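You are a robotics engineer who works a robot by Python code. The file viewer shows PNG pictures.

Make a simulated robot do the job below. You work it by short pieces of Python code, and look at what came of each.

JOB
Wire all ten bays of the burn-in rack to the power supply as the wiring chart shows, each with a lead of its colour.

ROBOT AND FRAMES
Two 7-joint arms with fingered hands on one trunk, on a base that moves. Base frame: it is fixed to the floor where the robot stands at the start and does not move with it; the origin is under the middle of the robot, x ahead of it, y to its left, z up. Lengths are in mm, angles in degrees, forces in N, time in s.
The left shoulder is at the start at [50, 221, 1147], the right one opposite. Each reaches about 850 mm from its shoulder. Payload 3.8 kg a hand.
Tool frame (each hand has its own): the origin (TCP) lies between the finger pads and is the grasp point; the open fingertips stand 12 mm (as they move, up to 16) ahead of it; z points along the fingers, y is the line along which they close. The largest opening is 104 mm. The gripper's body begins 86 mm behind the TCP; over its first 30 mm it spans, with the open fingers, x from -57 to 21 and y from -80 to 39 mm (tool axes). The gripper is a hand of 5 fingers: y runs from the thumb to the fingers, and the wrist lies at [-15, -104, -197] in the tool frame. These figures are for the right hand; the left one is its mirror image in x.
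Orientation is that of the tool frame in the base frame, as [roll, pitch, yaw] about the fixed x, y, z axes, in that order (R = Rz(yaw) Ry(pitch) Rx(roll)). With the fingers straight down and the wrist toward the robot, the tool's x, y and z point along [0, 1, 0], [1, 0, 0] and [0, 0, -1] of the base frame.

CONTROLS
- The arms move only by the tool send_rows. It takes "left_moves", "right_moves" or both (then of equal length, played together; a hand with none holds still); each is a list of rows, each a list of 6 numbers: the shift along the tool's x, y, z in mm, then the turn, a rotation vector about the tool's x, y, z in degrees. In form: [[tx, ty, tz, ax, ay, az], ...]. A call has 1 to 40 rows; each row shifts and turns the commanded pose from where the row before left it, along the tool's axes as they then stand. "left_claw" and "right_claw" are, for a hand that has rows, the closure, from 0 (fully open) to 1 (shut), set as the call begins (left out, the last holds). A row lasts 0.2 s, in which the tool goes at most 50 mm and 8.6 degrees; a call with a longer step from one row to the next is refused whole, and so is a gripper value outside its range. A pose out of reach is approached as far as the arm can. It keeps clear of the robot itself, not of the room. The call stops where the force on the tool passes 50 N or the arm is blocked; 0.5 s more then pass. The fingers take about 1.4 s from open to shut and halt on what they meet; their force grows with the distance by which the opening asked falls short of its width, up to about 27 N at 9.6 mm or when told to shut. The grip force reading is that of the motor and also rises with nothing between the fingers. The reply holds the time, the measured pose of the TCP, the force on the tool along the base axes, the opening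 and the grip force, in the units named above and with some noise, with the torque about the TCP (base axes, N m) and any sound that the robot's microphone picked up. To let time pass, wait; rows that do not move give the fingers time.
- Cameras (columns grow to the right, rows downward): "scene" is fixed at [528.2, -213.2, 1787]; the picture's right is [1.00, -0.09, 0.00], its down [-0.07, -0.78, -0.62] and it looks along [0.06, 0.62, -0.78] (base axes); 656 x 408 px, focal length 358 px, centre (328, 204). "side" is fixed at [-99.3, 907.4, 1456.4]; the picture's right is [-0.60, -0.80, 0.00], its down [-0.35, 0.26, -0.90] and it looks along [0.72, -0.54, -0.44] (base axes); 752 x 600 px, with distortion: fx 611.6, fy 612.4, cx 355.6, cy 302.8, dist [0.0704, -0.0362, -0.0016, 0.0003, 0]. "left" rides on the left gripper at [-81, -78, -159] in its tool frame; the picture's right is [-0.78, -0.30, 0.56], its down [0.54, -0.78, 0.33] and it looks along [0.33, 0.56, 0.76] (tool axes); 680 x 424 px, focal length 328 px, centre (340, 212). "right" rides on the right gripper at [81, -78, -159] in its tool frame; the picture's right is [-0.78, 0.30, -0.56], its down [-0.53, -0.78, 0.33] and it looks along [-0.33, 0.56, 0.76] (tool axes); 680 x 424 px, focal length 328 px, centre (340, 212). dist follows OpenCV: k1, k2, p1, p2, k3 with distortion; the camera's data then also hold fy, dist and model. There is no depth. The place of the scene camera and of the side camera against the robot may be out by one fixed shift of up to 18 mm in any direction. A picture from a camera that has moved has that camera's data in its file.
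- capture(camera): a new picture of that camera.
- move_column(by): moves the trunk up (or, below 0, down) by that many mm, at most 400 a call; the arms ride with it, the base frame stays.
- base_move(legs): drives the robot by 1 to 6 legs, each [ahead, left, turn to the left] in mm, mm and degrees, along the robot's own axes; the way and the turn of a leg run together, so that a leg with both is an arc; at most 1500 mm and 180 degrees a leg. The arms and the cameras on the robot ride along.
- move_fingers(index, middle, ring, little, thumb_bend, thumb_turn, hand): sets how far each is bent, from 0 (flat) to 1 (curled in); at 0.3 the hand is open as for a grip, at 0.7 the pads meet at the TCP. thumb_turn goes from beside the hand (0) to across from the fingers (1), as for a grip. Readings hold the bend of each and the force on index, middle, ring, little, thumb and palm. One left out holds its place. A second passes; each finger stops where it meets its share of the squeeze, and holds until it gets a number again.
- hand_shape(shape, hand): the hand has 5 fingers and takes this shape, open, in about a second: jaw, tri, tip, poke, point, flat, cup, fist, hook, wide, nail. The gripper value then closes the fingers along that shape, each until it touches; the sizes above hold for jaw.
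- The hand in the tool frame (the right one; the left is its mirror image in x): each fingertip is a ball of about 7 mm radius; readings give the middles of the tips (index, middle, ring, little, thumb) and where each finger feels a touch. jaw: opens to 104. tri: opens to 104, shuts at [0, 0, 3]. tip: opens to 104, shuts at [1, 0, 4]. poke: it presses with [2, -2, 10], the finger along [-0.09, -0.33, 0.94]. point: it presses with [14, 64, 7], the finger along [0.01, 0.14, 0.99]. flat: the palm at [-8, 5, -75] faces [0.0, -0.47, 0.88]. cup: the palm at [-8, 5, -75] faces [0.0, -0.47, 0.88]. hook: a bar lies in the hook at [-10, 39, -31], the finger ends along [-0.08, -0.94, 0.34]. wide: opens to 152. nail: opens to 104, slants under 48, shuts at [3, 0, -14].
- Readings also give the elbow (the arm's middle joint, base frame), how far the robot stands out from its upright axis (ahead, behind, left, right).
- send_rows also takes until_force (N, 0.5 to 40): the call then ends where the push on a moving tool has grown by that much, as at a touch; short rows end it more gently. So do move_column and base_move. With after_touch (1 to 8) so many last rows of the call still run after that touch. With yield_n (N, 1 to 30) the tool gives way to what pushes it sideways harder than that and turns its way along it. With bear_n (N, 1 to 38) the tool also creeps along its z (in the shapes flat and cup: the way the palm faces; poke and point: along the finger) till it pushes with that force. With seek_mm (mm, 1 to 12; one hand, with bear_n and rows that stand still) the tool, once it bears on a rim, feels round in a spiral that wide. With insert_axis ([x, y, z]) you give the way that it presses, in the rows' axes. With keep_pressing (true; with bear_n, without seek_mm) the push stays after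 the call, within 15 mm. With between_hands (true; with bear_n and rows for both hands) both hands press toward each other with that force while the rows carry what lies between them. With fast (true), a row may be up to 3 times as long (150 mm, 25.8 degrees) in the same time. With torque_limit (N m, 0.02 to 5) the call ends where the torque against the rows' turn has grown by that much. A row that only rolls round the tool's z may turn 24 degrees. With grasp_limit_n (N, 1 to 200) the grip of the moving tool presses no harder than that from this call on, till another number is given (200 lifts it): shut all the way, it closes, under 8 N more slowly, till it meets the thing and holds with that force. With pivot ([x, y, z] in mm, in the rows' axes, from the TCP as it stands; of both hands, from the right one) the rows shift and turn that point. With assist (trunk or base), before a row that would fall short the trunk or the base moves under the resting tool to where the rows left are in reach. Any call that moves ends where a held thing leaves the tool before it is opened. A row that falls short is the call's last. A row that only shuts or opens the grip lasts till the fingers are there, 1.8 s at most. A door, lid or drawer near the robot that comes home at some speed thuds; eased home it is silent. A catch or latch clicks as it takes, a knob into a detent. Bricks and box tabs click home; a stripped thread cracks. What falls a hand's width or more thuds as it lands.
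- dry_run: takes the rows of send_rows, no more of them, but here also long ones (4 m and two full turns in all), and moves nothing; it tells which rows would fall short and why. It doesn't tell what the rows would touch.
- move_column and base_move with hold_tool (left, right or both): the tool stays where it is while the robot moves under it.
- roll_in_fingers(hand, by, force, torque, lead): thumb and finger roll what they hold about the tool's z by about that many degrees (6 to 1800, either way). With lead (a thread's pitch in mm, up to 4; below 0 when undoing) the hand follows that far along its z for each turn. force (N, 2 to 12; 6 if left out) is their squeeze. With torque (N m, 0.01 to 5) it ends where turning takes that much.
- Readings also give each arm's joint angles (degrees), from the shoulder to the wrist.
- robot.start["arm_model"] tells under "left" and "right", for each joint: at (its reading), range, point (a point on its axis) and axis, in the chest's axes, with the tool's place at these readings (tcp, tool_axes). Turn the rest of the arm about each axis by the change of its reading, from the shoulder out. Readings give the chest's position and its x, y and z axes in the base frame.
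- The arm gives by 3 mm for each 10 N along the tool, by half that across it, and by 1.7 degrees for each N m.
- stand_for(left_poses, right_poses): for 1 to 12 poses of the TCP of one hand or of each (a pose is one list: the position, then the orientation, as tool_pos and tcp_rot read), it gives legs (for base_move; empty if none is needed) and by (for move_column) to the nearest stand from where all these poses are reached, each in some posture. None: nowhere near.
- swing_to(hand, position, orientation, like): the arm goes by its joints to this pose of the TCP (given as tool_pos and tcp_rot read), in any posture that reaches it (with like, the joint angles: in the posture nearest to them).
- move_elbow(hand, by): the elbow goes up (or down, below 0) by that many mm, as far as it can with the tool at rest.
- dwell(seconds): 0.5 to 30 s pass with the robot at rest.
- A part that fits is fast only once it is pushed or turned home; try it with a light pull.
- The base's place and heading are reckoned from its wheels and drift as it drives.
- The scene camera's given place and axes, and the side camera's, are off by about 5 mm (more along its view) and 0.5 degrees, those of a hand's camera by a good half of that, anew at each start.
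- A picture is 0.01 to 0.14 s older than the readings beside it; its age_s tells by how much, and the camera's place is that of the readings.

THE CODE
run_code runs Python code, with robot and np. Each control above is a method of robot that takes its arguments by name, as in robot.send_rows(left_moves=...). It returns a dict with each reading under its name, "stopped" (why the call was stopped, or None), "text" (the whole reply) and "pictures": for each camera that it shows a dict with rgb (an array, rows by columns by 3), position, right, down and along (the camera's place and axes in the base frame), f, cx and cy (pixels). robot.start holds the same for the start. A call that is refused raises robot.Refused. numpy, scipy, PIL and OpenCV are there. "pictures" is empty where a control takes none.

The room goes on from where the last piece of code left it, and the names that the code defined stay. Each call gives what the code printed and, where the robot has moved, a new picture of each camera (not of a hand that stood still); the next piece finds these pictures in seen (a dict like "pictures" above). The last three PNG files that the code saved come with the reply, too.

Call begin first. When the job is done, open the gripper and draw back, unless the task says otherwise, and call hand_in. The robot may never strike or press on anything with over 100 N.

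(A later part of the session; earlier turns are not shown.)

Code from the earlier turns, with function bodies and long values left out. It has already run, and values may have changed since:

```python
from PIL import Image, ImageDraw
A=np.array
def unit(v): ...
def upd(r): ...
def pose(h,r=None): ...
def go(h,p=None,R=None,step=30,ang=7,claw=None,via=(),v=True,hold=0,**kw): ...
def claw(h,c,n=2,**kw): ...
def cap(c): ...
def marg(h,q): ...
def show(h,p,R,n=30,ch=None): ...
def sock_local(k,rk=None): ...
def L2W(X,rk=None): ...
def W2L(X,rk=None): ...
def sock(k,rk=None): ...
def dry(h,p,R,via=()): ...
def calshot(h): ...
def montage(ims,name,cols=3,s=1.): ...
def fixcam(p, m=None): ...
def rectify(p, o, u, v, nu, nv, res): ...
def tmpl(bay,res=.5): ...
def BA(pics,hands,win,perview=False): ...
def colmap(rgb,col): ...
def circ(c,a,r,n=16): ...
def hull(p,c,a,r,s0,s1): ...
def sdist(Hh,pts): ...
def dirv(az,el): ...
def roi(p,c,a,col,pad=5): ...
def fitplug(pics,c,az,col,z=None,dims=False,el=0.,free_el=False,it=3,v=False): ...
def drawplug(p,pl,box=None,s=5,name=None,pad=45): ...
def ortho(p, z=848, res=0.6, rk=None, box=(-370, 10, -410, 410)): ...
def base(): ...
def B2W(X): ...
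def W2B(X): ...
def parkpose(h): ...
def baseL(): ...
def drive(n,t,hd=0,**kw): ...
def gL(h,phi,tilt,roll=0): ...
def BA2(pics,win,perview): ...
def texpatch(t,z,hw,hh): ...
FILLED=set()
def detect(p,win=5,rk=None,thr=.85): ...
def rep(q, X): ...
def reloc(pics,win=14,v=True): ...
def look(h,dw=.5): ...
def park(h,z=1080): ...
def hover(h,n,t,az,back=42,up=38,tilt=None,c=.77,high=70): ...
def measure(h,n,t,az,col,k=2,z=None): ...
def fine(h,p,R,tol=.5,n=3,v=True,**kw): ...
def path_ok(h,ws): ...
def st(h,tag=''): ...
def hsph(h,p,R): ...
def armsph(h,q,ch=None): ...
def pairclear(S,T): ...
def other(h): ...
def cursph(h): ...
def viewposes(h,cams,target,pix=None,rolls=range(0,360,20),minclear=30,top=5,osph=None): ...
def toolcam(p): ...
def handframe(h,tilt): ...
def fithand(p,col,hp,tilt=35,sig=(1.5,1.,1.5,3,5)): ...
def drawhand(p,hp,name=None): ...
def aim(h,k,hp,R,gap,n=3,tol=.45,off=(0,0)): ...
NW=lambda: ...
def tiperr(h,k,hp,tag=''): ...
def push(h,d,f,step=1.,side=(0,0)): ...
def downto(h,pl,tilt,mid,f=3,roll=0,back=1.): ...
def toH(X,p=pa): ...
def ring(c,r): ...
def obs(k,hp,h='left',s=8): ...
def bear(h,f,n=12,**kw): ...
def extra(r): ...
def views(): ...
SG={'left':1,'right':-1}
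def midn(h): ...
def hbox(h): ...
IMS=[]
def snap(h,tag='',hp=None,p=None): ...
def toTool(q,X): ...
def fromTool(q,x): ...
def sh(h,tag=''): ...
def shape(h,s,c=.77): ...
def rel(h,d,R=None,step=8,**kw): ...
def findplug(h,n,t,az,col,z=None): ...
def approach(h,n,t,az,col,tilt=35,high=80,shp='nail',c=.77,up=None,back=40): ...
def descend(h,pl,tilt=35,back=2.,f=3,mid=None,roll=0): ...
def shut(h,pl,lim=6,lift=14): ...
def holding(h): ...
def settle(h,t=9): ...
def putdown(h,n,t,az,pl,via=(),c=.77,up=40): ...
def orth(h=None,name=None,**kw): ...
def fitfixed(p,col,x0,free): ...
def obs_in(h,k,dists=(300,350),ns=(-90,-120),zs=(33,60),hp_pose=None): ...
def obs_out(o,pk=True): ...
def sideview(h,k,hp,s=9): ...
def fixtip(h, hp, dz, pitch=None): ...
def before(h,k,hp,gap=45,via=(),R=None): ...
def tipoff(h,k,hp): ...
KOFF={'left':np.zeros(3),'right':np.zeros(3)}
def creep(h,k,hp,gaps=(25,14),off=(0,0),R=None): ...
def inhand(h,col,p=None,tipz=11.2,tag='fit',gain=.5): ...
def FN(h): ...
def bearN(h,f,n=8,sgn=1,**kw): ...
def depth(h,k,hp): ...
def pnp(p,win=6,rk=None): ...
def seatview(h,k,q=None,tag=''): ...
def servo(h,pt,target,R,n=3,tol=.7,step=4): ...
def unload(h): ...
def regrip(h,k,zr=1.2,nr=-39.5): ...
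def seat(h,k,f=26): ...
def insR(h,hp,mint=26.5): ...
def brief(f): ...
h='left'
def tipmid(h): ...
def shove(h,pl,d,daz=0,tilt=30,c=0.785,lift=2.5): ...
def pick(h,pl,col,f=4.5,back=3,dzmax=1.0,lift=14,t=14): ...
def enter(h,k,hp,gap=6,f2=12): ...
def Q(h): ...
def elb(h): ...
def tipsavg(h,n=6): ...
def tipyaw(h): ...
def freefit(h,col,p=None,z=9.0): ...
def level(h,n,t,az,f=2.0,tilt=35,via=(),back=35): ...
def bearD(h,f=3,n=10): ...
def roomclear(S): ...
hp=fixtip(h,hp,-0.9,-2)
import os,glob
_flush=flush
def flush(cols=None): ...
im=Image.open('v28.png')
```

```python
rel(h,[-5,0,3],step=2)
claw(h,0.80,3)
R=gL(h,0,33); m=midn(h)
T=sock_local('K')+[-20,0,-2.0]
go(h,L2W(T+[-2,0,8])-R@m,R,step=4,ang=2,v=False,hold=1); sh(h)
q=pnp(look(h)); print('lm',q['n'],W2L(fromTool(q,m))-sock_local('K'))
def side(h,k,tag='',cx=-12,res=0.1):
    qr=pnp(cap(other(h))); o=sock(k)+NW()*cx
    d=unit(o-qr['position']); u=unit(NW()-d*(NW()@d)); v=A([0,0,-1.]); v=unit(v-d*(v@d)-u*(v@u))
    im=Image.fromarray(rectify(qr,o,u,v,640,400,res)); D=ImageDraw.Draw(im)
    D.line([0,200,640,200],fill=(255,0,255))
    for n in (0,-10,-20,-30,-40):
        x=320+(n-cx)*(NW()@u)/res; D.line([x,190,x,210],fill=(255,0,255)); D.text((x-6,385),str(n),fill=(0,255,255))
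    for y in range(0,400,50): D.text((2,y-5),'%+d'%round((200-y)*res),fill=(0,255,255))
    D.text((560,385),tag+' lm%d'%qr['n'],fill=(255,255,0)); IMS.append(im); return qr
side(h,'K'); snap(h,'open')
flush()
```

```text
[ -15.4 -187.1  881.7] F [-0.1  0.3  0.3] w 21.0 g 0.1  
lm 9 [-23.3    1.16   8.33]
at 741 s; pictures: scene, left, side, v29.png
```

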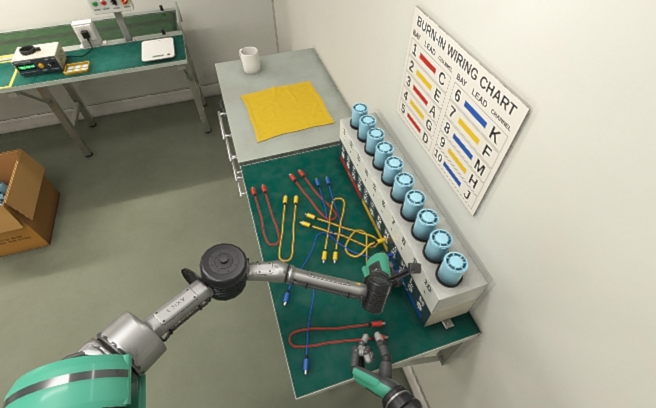

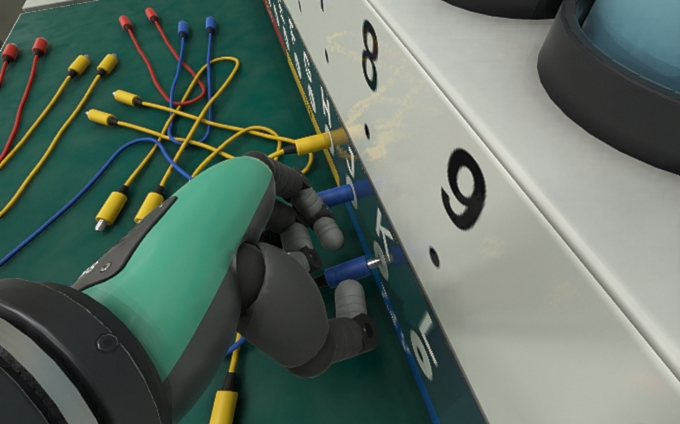

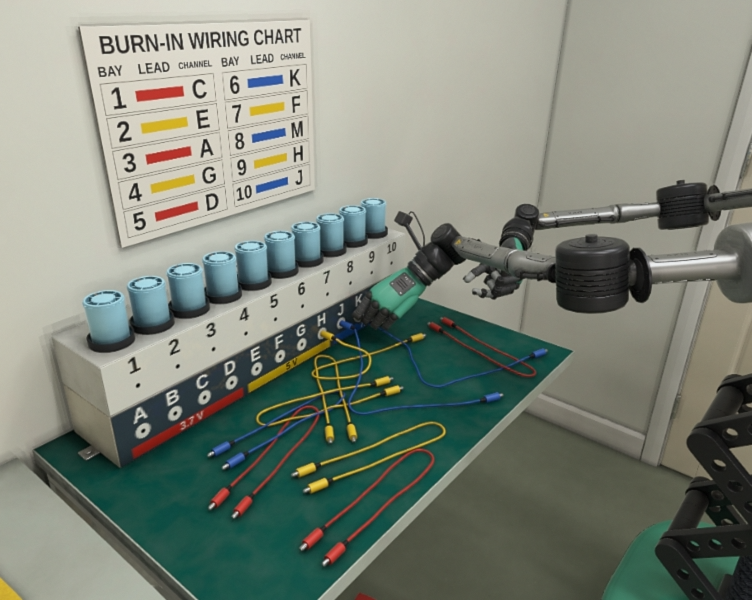

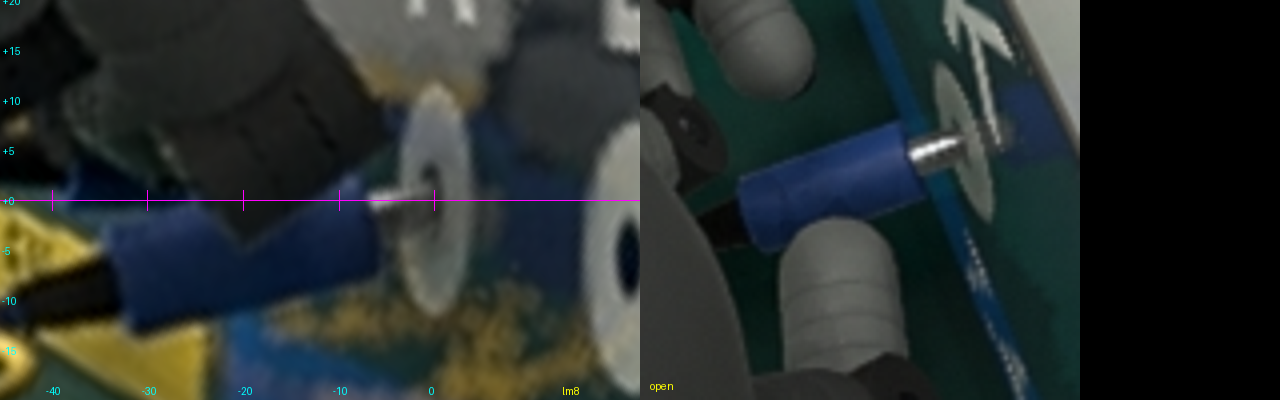

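```python
T=sock_local('K')+[-23,0,-4.5]
q,e=servo(h,m,T,R)
print(e)
side(h,'K','around')
claw(h,1,8,grasp_limit_n=8); sh(h,'shut'); snap(h,'shut')
side(h,'K','shut')
rel(h,[0.8,0,5.0],step=1.5,hold=2); sh(h,'raised')
side(h,'K','raised'); snap(h,'raised')
flush()
```

```text
servo 1 8 [ 0.4 -0.2  0. ]
[ 0.37 -0.2   0.02]
shut [ -15.5 -188.4  868.6] F [-0.7 -0.1 -0.2] w 6.6 g 8.0 I6.6:[-3.8, 4.8, -11.7] T5.8:[-2.9, -6.8, -13.4] 
raised [ -16.9 -188.4  872.3] F [-1.8  1.6 -1.6] w 6.5 g 7.9 I6.4:[-4.4, 5.2, -13.1] T5.6:[-2.2, -7.4, -13.4]
at 747 s; pictures: scene, left, side, v30.png
```

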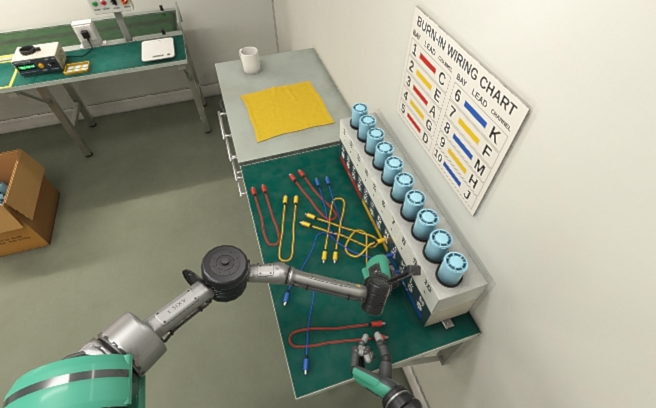

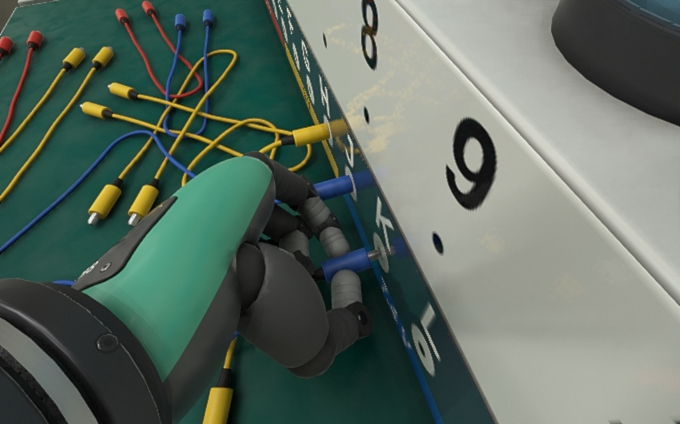

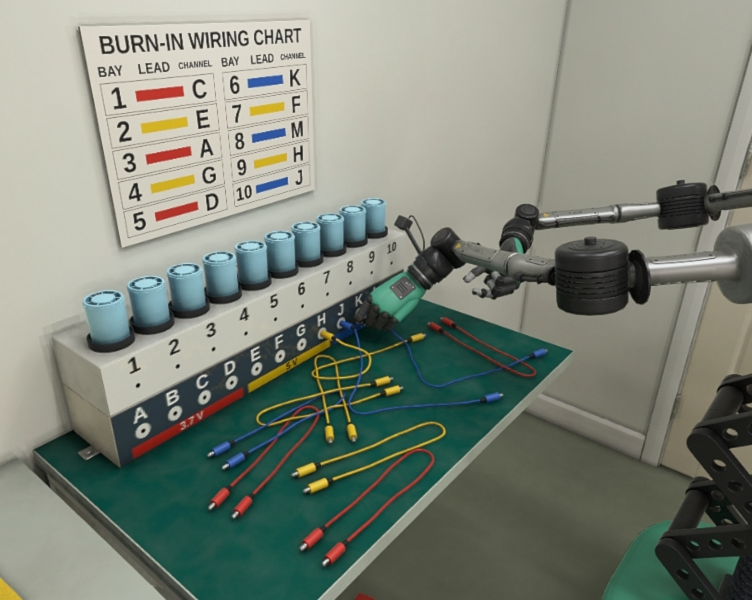

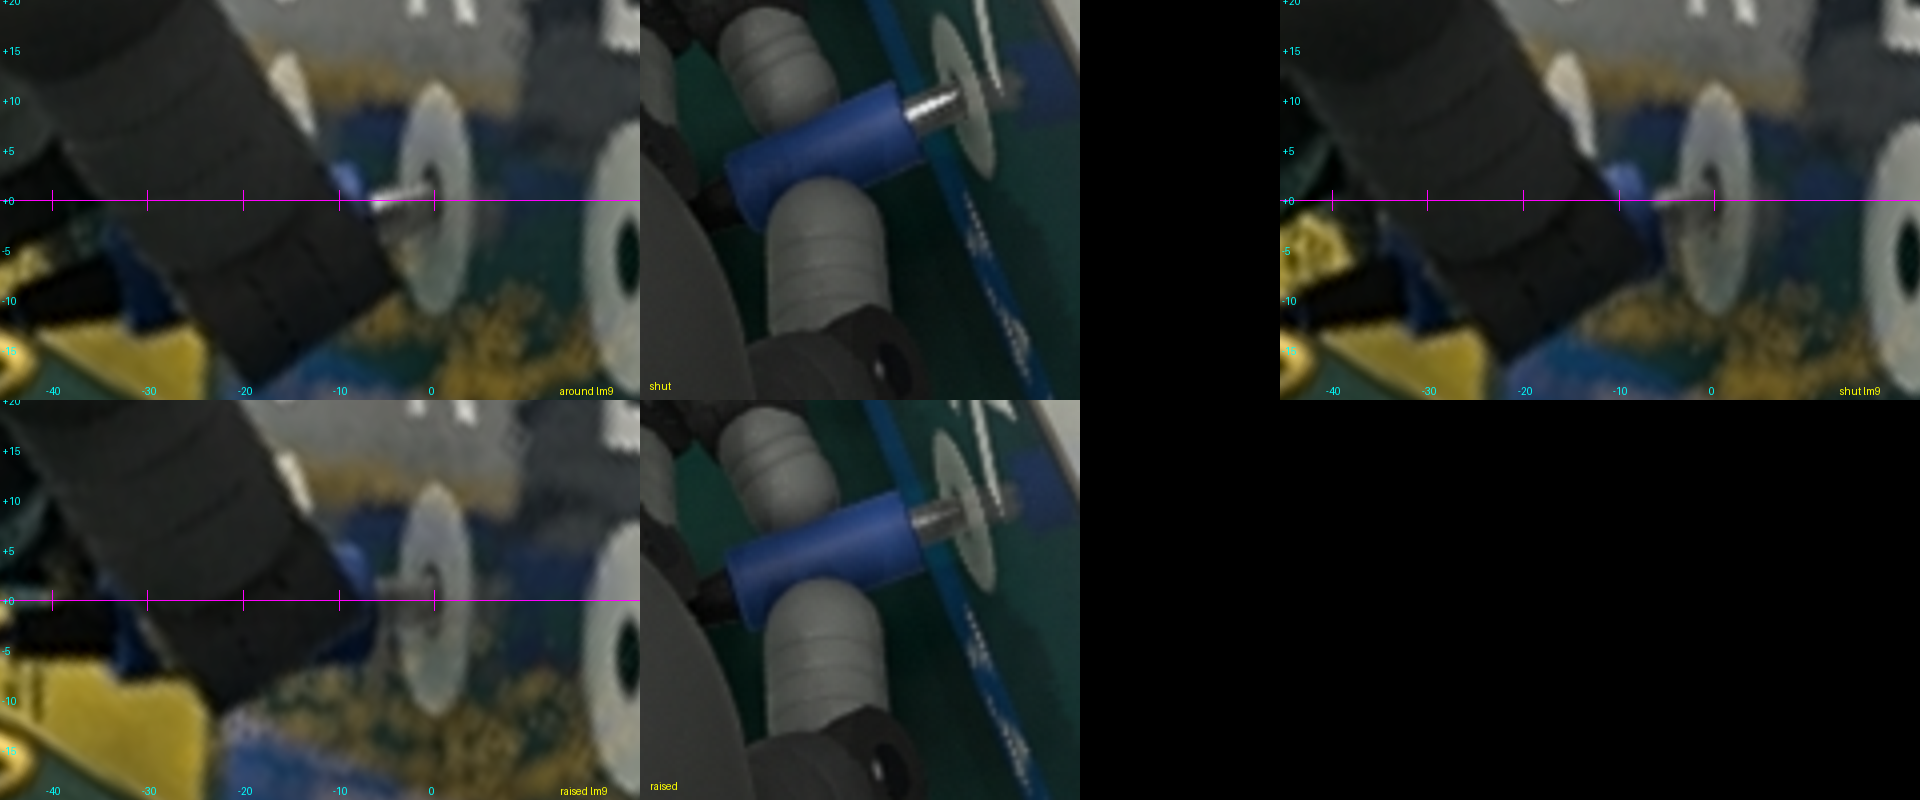

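```python
def midL(h,k):
    p,R=pose(h); return (W2L(p+R@midn(h))-sock_local(k)+KOFF[h]).round(1)
print(midL(h,'K'))
rel(h,[1.0,0,2.2],step=1,hold=2); sh(h,'raised'); print(midL(h,'K'))
side(h,'K','raised2')
bearN(h,4,n=8); sh(h,'b4'); print(midL(h,'K'))
side(h,'K','b4'); snap(h,'b4')
flush()
```

```text
[-22.1  -0.3  -0.2]
raised [ -16.7 -187.5  874. ] F [-2.4  0.5 -1.6] w 6.5 g 7.8 I6.5:[-3.7, 4.9, -13.4] T5.6:[-0.1, -7.5, -13.8] 
[-21.8   0.5   1.5]
b4 [ -16.7 -187.8  874.1] F [-3.5  0.8 -0.5] w 6.5 g 8.0 I6.3:[-4.1, 4.9, -13.1] T5.6:[-1.6, -7.5, -14.5] 
[-21.8   0.2   1.6]
at 750 s; pictures: scene, side, v31.png
```

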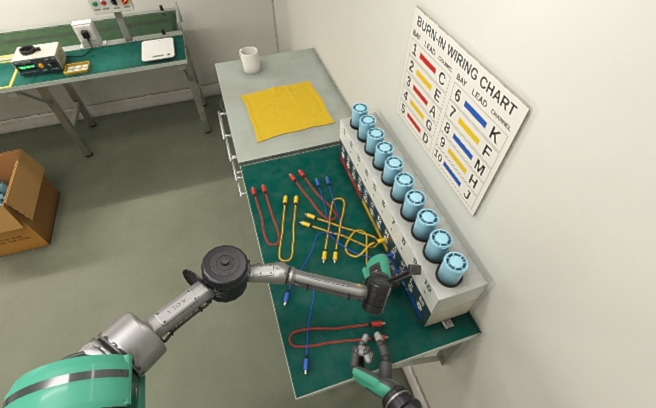

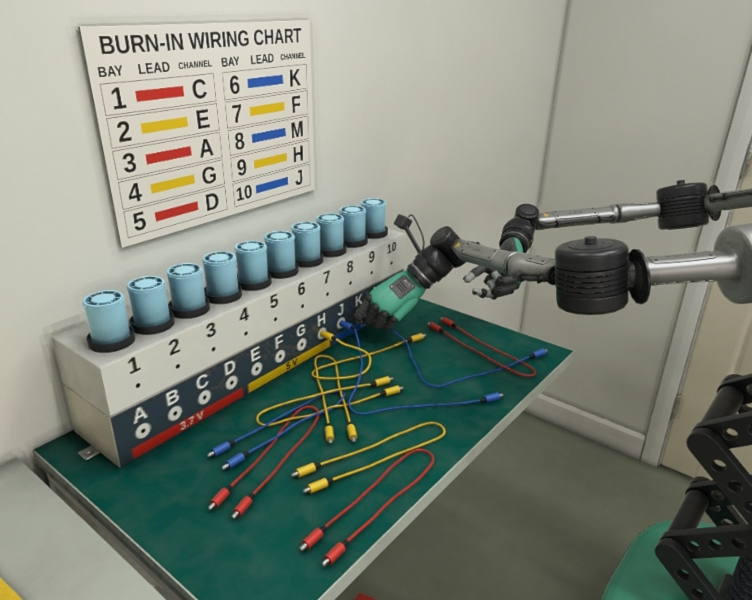

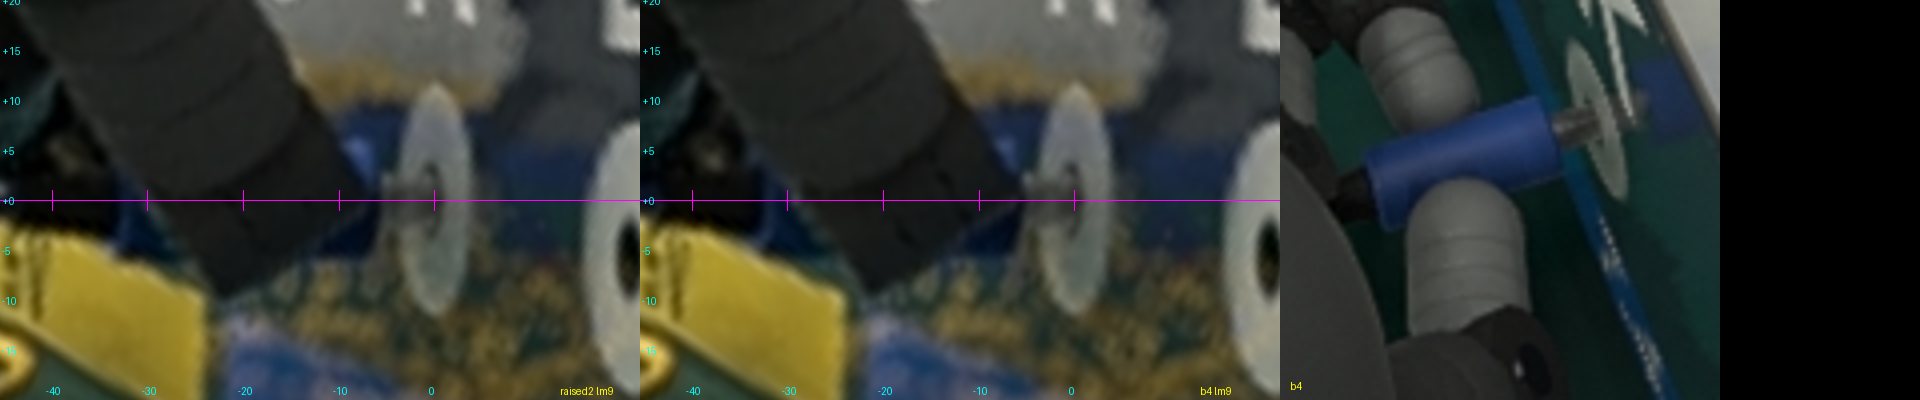

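```python
claw(h,1,3,grasp_limit_n=24); sh(h,'firm')
for f in (8,12):
    bearN(h,f,n=8); sh(h,'b%d'%f); print(midL(h,'K'))
    side(h,'K','b%d'%f); snap(h,'b%d'%f)
flush()
```

```text
firm [ -14.6 -187.8  875.2] F [-3.6  0.7 -1. ] w 5.4 g 24.0 I21.1:[-4.6, 5.1, -10.6] T19.9:[-3.1, -7.7, -12.8] 
b8 [ -13.2 -187.9  874.9] F [-6.5  1.3 -1.5] w 5.4 g 23.7 I21.7:[-3.6, 4.9, -11.9] T20.3:[-2.7, -7.5, -13.6] 
[-18.3   0.2   2.4]
b12 [  -8.  -188.2  873.8] F [-8.   1.2 -1.6] w 5.3 g 23.8 I22.8:[-3.9, 4.9, -10.9] T20.5:[-3.1, -7.2, -12.7] 
[-13.1  -0.1   1.3]
at 754 s; pictures: scene, left, side, v32.png
```

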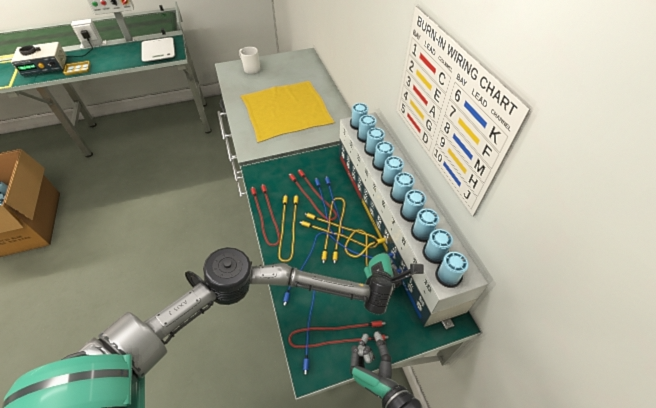

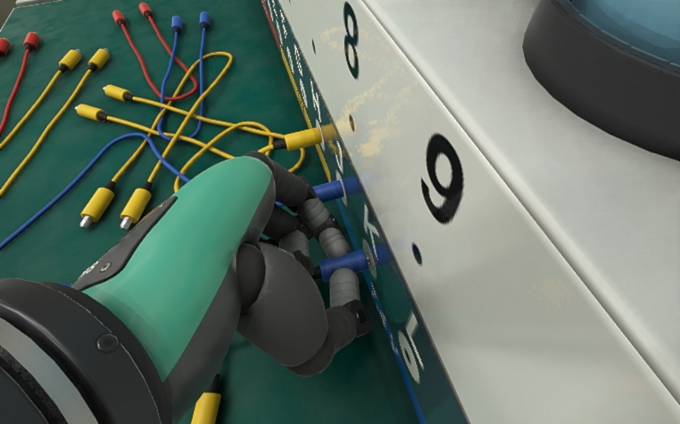

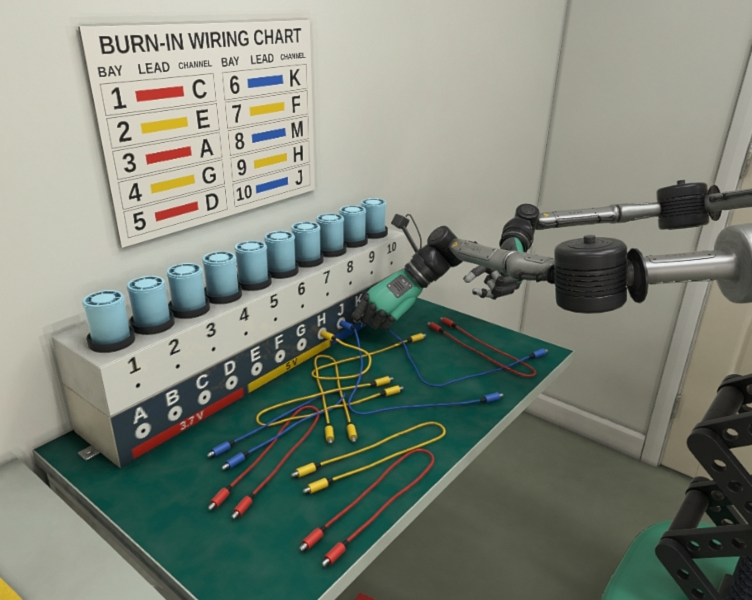

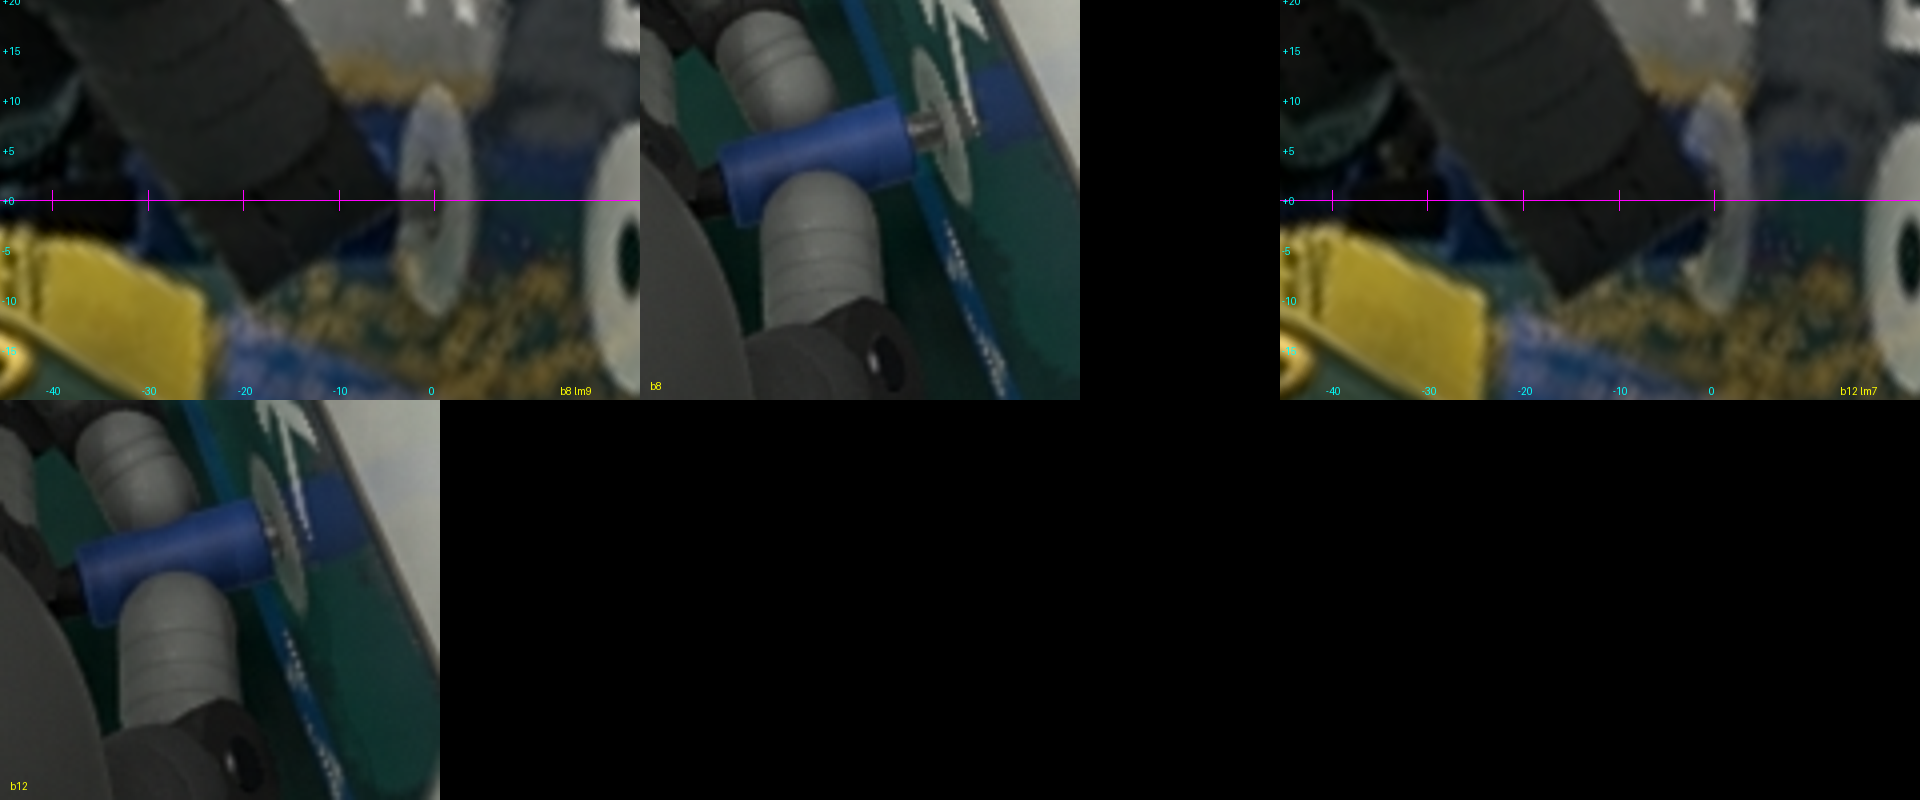

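```python
r=bearN(h,16,n=8); sh(h,'b16'); print(midL(h,'K'))
side(h,'K','b16'); snap(h,'b16')
print([k for k in r.keys() if 'hear' in k or 'sound' in k]); brief(extra)
flush()
```

```text
>> ['heard: snap']
b16 [  -7.  -186.8  873.1] F [-15.   -0.2  -2.3] w 5.8 g 23.6 I22.7:[-5.0, 4.5, -11.0] T22.7:[-3.0, -6.6, -12.8] 
[-12.2   1.2   0.6]
['heard']
## extra (r)
r 'text' [] .split '\n' (1) get_iter l swap B0 swap get_iter for_iter ->l; any l B1 <code object <genexpr> at 0x7f30f2b488b0 make_funct set_functi ('left', 'right', 'time', 'trunk', 'robo get_iter (0) (1) to_bool ?FALSE jump_backw l list_appen jump_backw end_for ; swap ->l; ->l; l to_bool ?FALSE print '   >>' l (2) ; return_con return_con swap ; swap ->l; reraise
at 756 s; pictures: scene, side, v33.png
```

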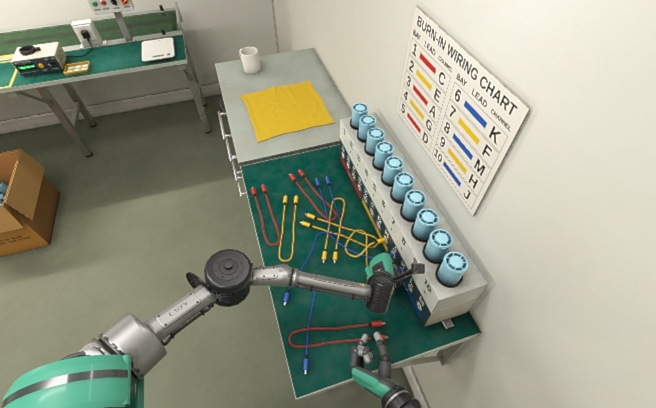

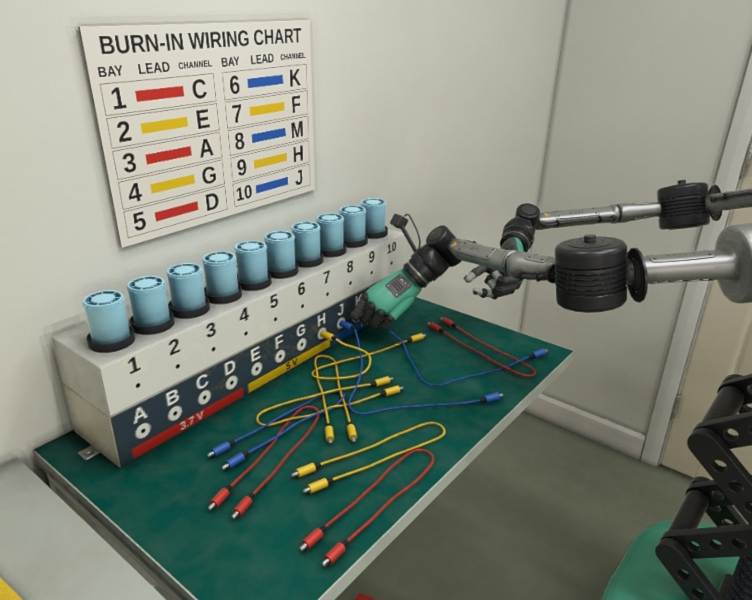

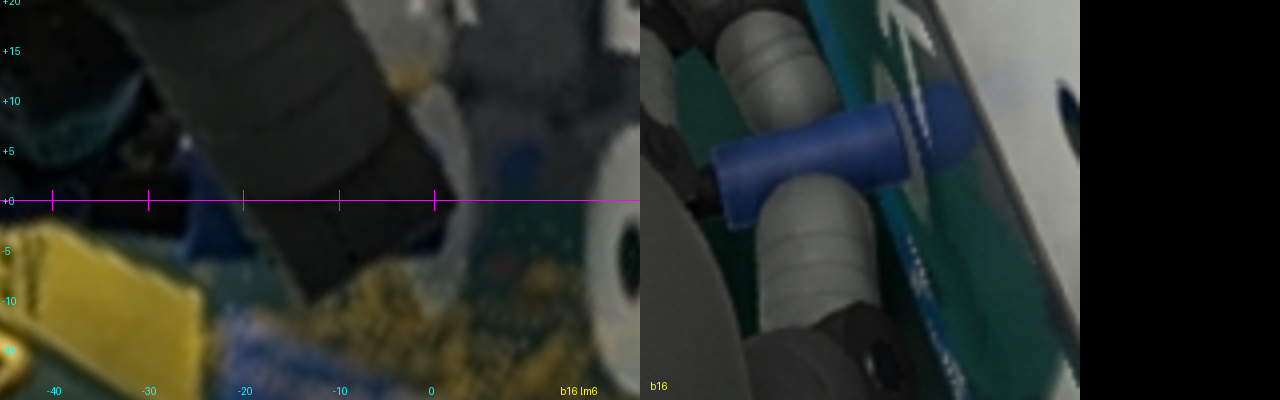

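```python
def release(h,k):
    unload(h); claw(h,0.82,3); FILLED.add(k)
    rel(h,[-6,0,14],step=5); rel(h,[-22,0,4])
    seatview(h,k,tag='free')
release(h,'K'); side(h,'K','free')
flush()
```

```text
at 762 s; pictures: scene, left, side, v34.png
```

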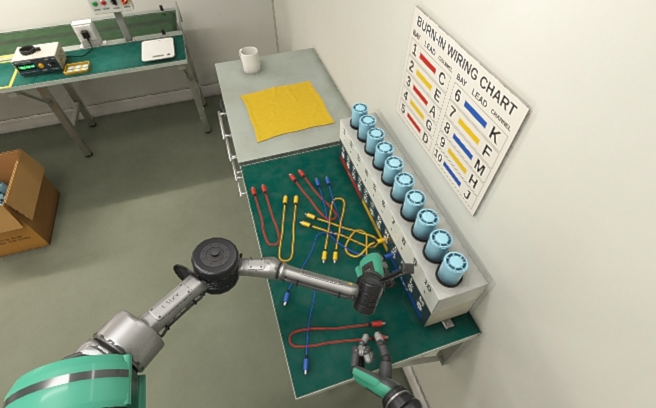

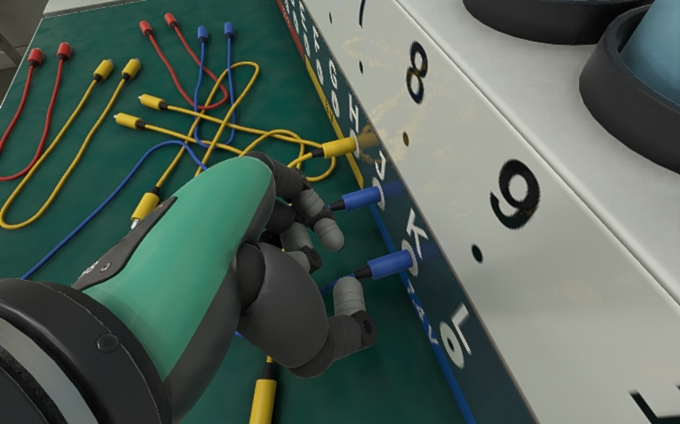

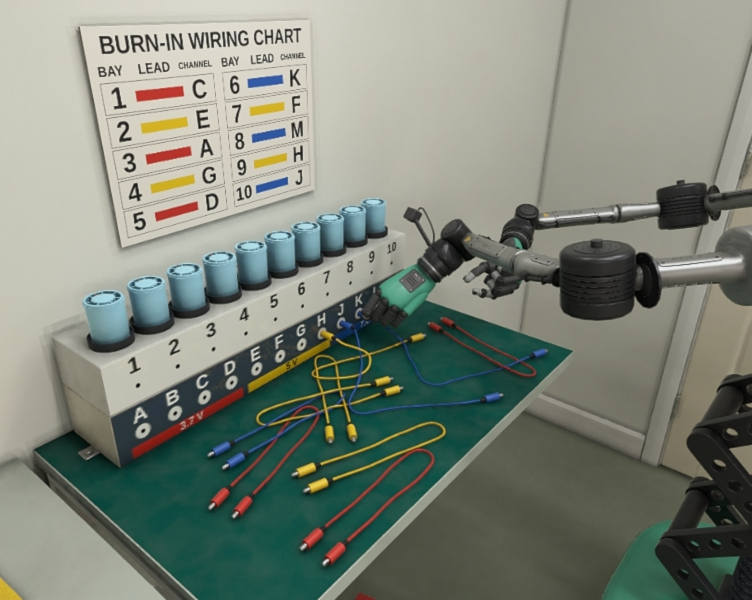

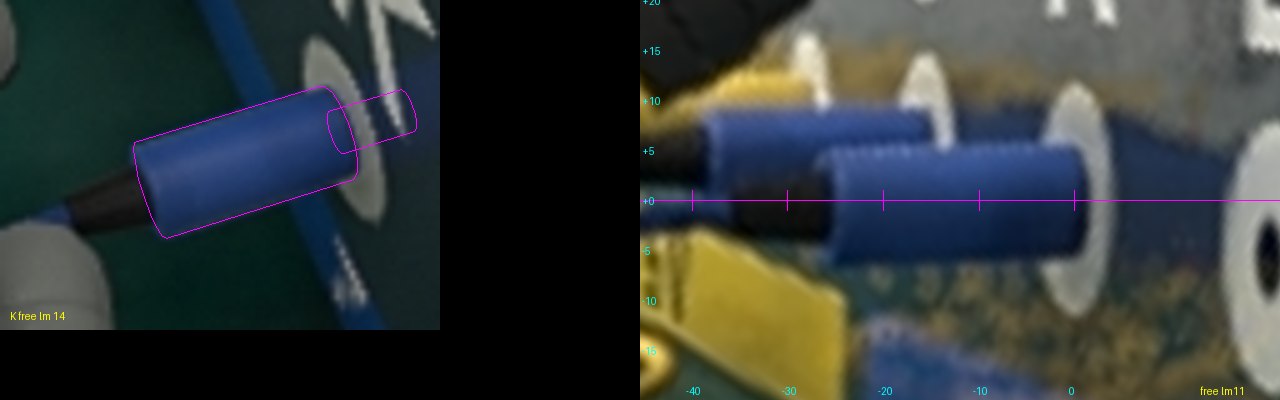

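```python
obs_out('right')
rel(h,[-40,0,35])
pl=approach(h,-114,-296,-12,'r',high=40,shp='tip',c=0.785)
if pl:
    rel(h,[20,0,10])
    nx=shove(h,pl,(-48,28),daz=-5)
    pl=approach(h,*nx,'r',high=0)
flush()
```

```text
park right None [-2.3, 77.9, 36.3, 134.7, 82.0, -73.0, 65.6]
q [ 86.  57. -93. 113.  30. -90. 152.] elbow [-494. -110. 1101.]
plug [-114.1 -295.3  853. ] az -12.3 lm 9 rep [-0.4 -0.3 -0.3] rms 0.092
tip w 22.0 [ 0.2  -1.35  3.4 ]
down [-115.8 -294.1  858.5] F [0.4 0.8 2.4] w 22.1 g 0.0 T2.6:[5.8, -21.2, 11.6] 
plug from pinch (along,left,up) [ 1.8  0.1 -3.2] lm 5 dz 0.2
shut [-116.1 -294.3  858.7] F [0.1 0.4 2.1] w 2.8 g 2.6 I4.6:[-0.1, 4.5, 6.5] T5.5:[0.1, -8.5, 6.0] 
moved [-164.3 -265.6  860.1] F [-0.4 -0.5 -0.2] w 2.0 g 3.0 I3.6:[-0.5, 2.7, 7.1] T3.7:[0.0, -7.7, 6.4] 
q [ 84.  72. -95. 124.  26. -82. 149.] elbow [-556.  -72. 1110.]
plug [-160.4 -267.2  853. ] az -26.9 lm 5 rep [ 0.6  0.  -0.5] rms 0.079
at 800 s; pictures: scene, right, left, side, v35.png
```

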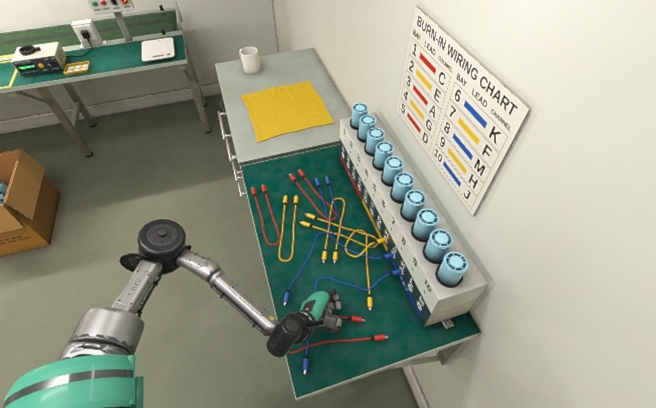

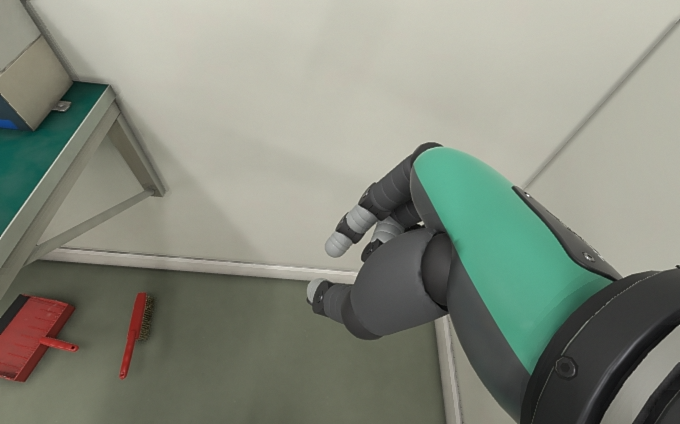

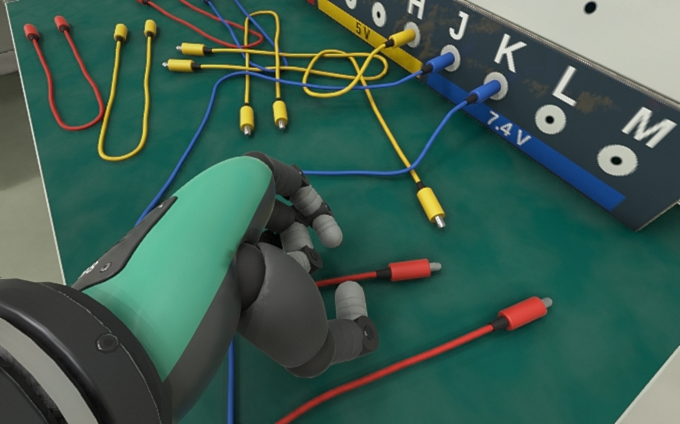

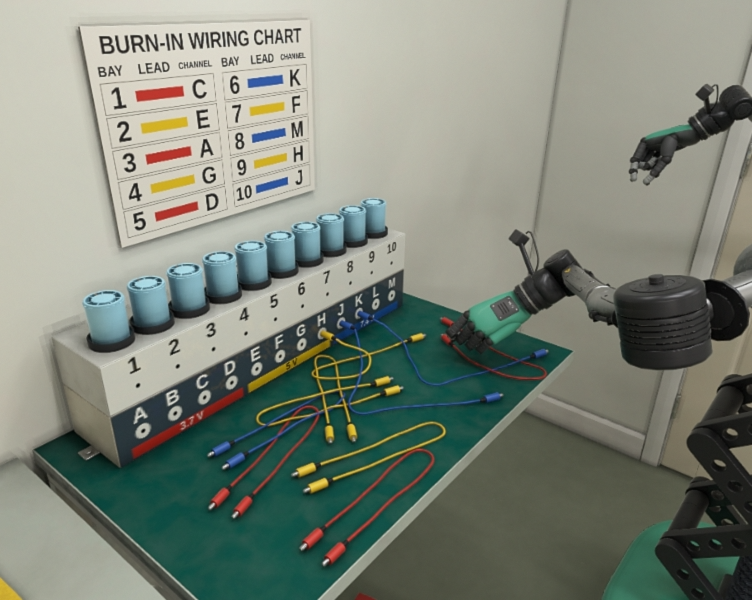

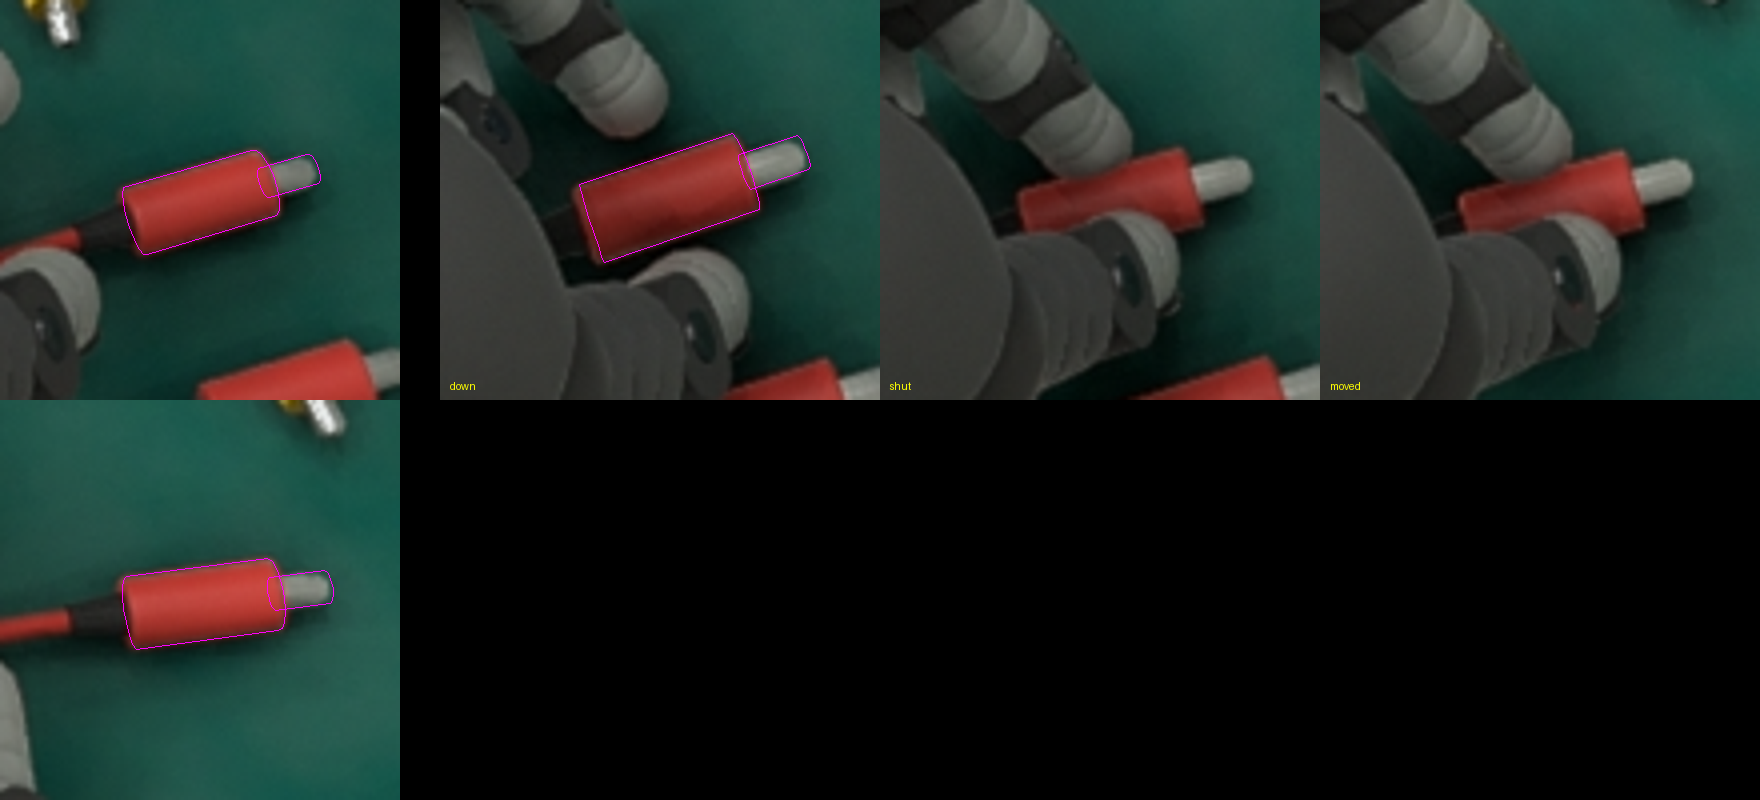

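```python
def shut2(h,pl,lim=8,f=6,lift=14):
    upd(robot.send_rows(**{h+'_moves':[[0]*6]*8,h+'_claw':1},grasp_limit_n=lim,bear_n=f,insert_axis=pl['dn']))
    sh(h,'shut'); pl['flat']=snap(h,'shut')
    r=rel(h,[0,0,lift],step=4,hold=1); extra(r); sh(h,'lift')
    return holding(h)
def flatfit(h,col,p,z=11.,pit=0):
    x,rms=fitfixed(p,col,A([-2.,-1.*SG[h],z,-3.*SG[h],pit]),[0,1,3]); print('   flat',x.round(1),round(rms,3)); return x
descend(h,pl,f=6,back=3)
if shut2(h,pl):
    flatfit(h,'r',pl['flat'])
    for i in range(4):
        p=snap(h,'t%d'%i); flatfit(h,'r',p); upd(robot.dwell(seconds=4)); sh(h,'t%d'%i)
flush()
```

```text
down [-154.7 -266.5  841.7] F [-0.1 -0.7  6.8] w 24.8 g 0.0 R3.4:[33.0, 24.5, -29.0] L3.2:[46.4, 13.0, -40.3] 
plug from pinch (along,left,up) [ 1.5 -1.9 -2.4] lm 0 dz -0.1
shut [-155.3 -268.3  840.1] F [-0.2  1.8  5.2] w 5.0 g 8.4 I11.2:[-2.4, 4.9, -12.0] R0.6:[34.5, 17.6, -29.3] L0.3:[47.9, 11.2, -39.8] T10.1:[-1.4, -8.0, -13.4] 
lift [-155.6 -268.3  849.5] F [-0.6  0.5 -0.5] w 4.9 g 3.6 I4.8:[-3.1, 3.7, -12.0] T4.7:[-1.7, -7.9, -13.2] 
   flat [-3.5 -2.5 11.  -2.7  0. ] 0.166
   flat [-3.4 -3.2 11.  -2.9  0. ] 0.153
t0 [-155.6 -268.3  849.2] F [-0.6  0.6  0.2] w 4.9 g 3.9 I4.7:[-2.7, 4.3, -11.9] T4.7:[-2.5, -8.2, -12.6] 
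   flat [-3.3 -3.2 11.  -2.9  0. ] 0.155
t1 [-155.6 -268.3  849.2] F [-0.2  0.   0.2] w 4.9 g 3.5 I4.7:[-3.4, 3.8, -12.2] T4.6:[-2.0, -7.3, -12.7] 
   flat [-3.3 -3.2 11.  -3.   0. ] 0.154
t2 [-155.6 -268.3  849.2] F [ 0.3 -0.5  0.7] w 4.9 g 3.3 I4.7:[-2.9, 3.8, -12.0] T4.8:[-1.9, -8.3, -12.5] 
   flat [-3.3 -3.2 11.  -3.   0. ] 0.157
t3 [-155.6 -268.3  849.2] F [-0.  -0.2  0. ] w 4.9 g 3.6 I4.7:[-2.8, 3.3, -12.0] T4.6:[-2.0, -8.0, -13.2]
at 826 s; pictures: scene, left, side, v36.png
```

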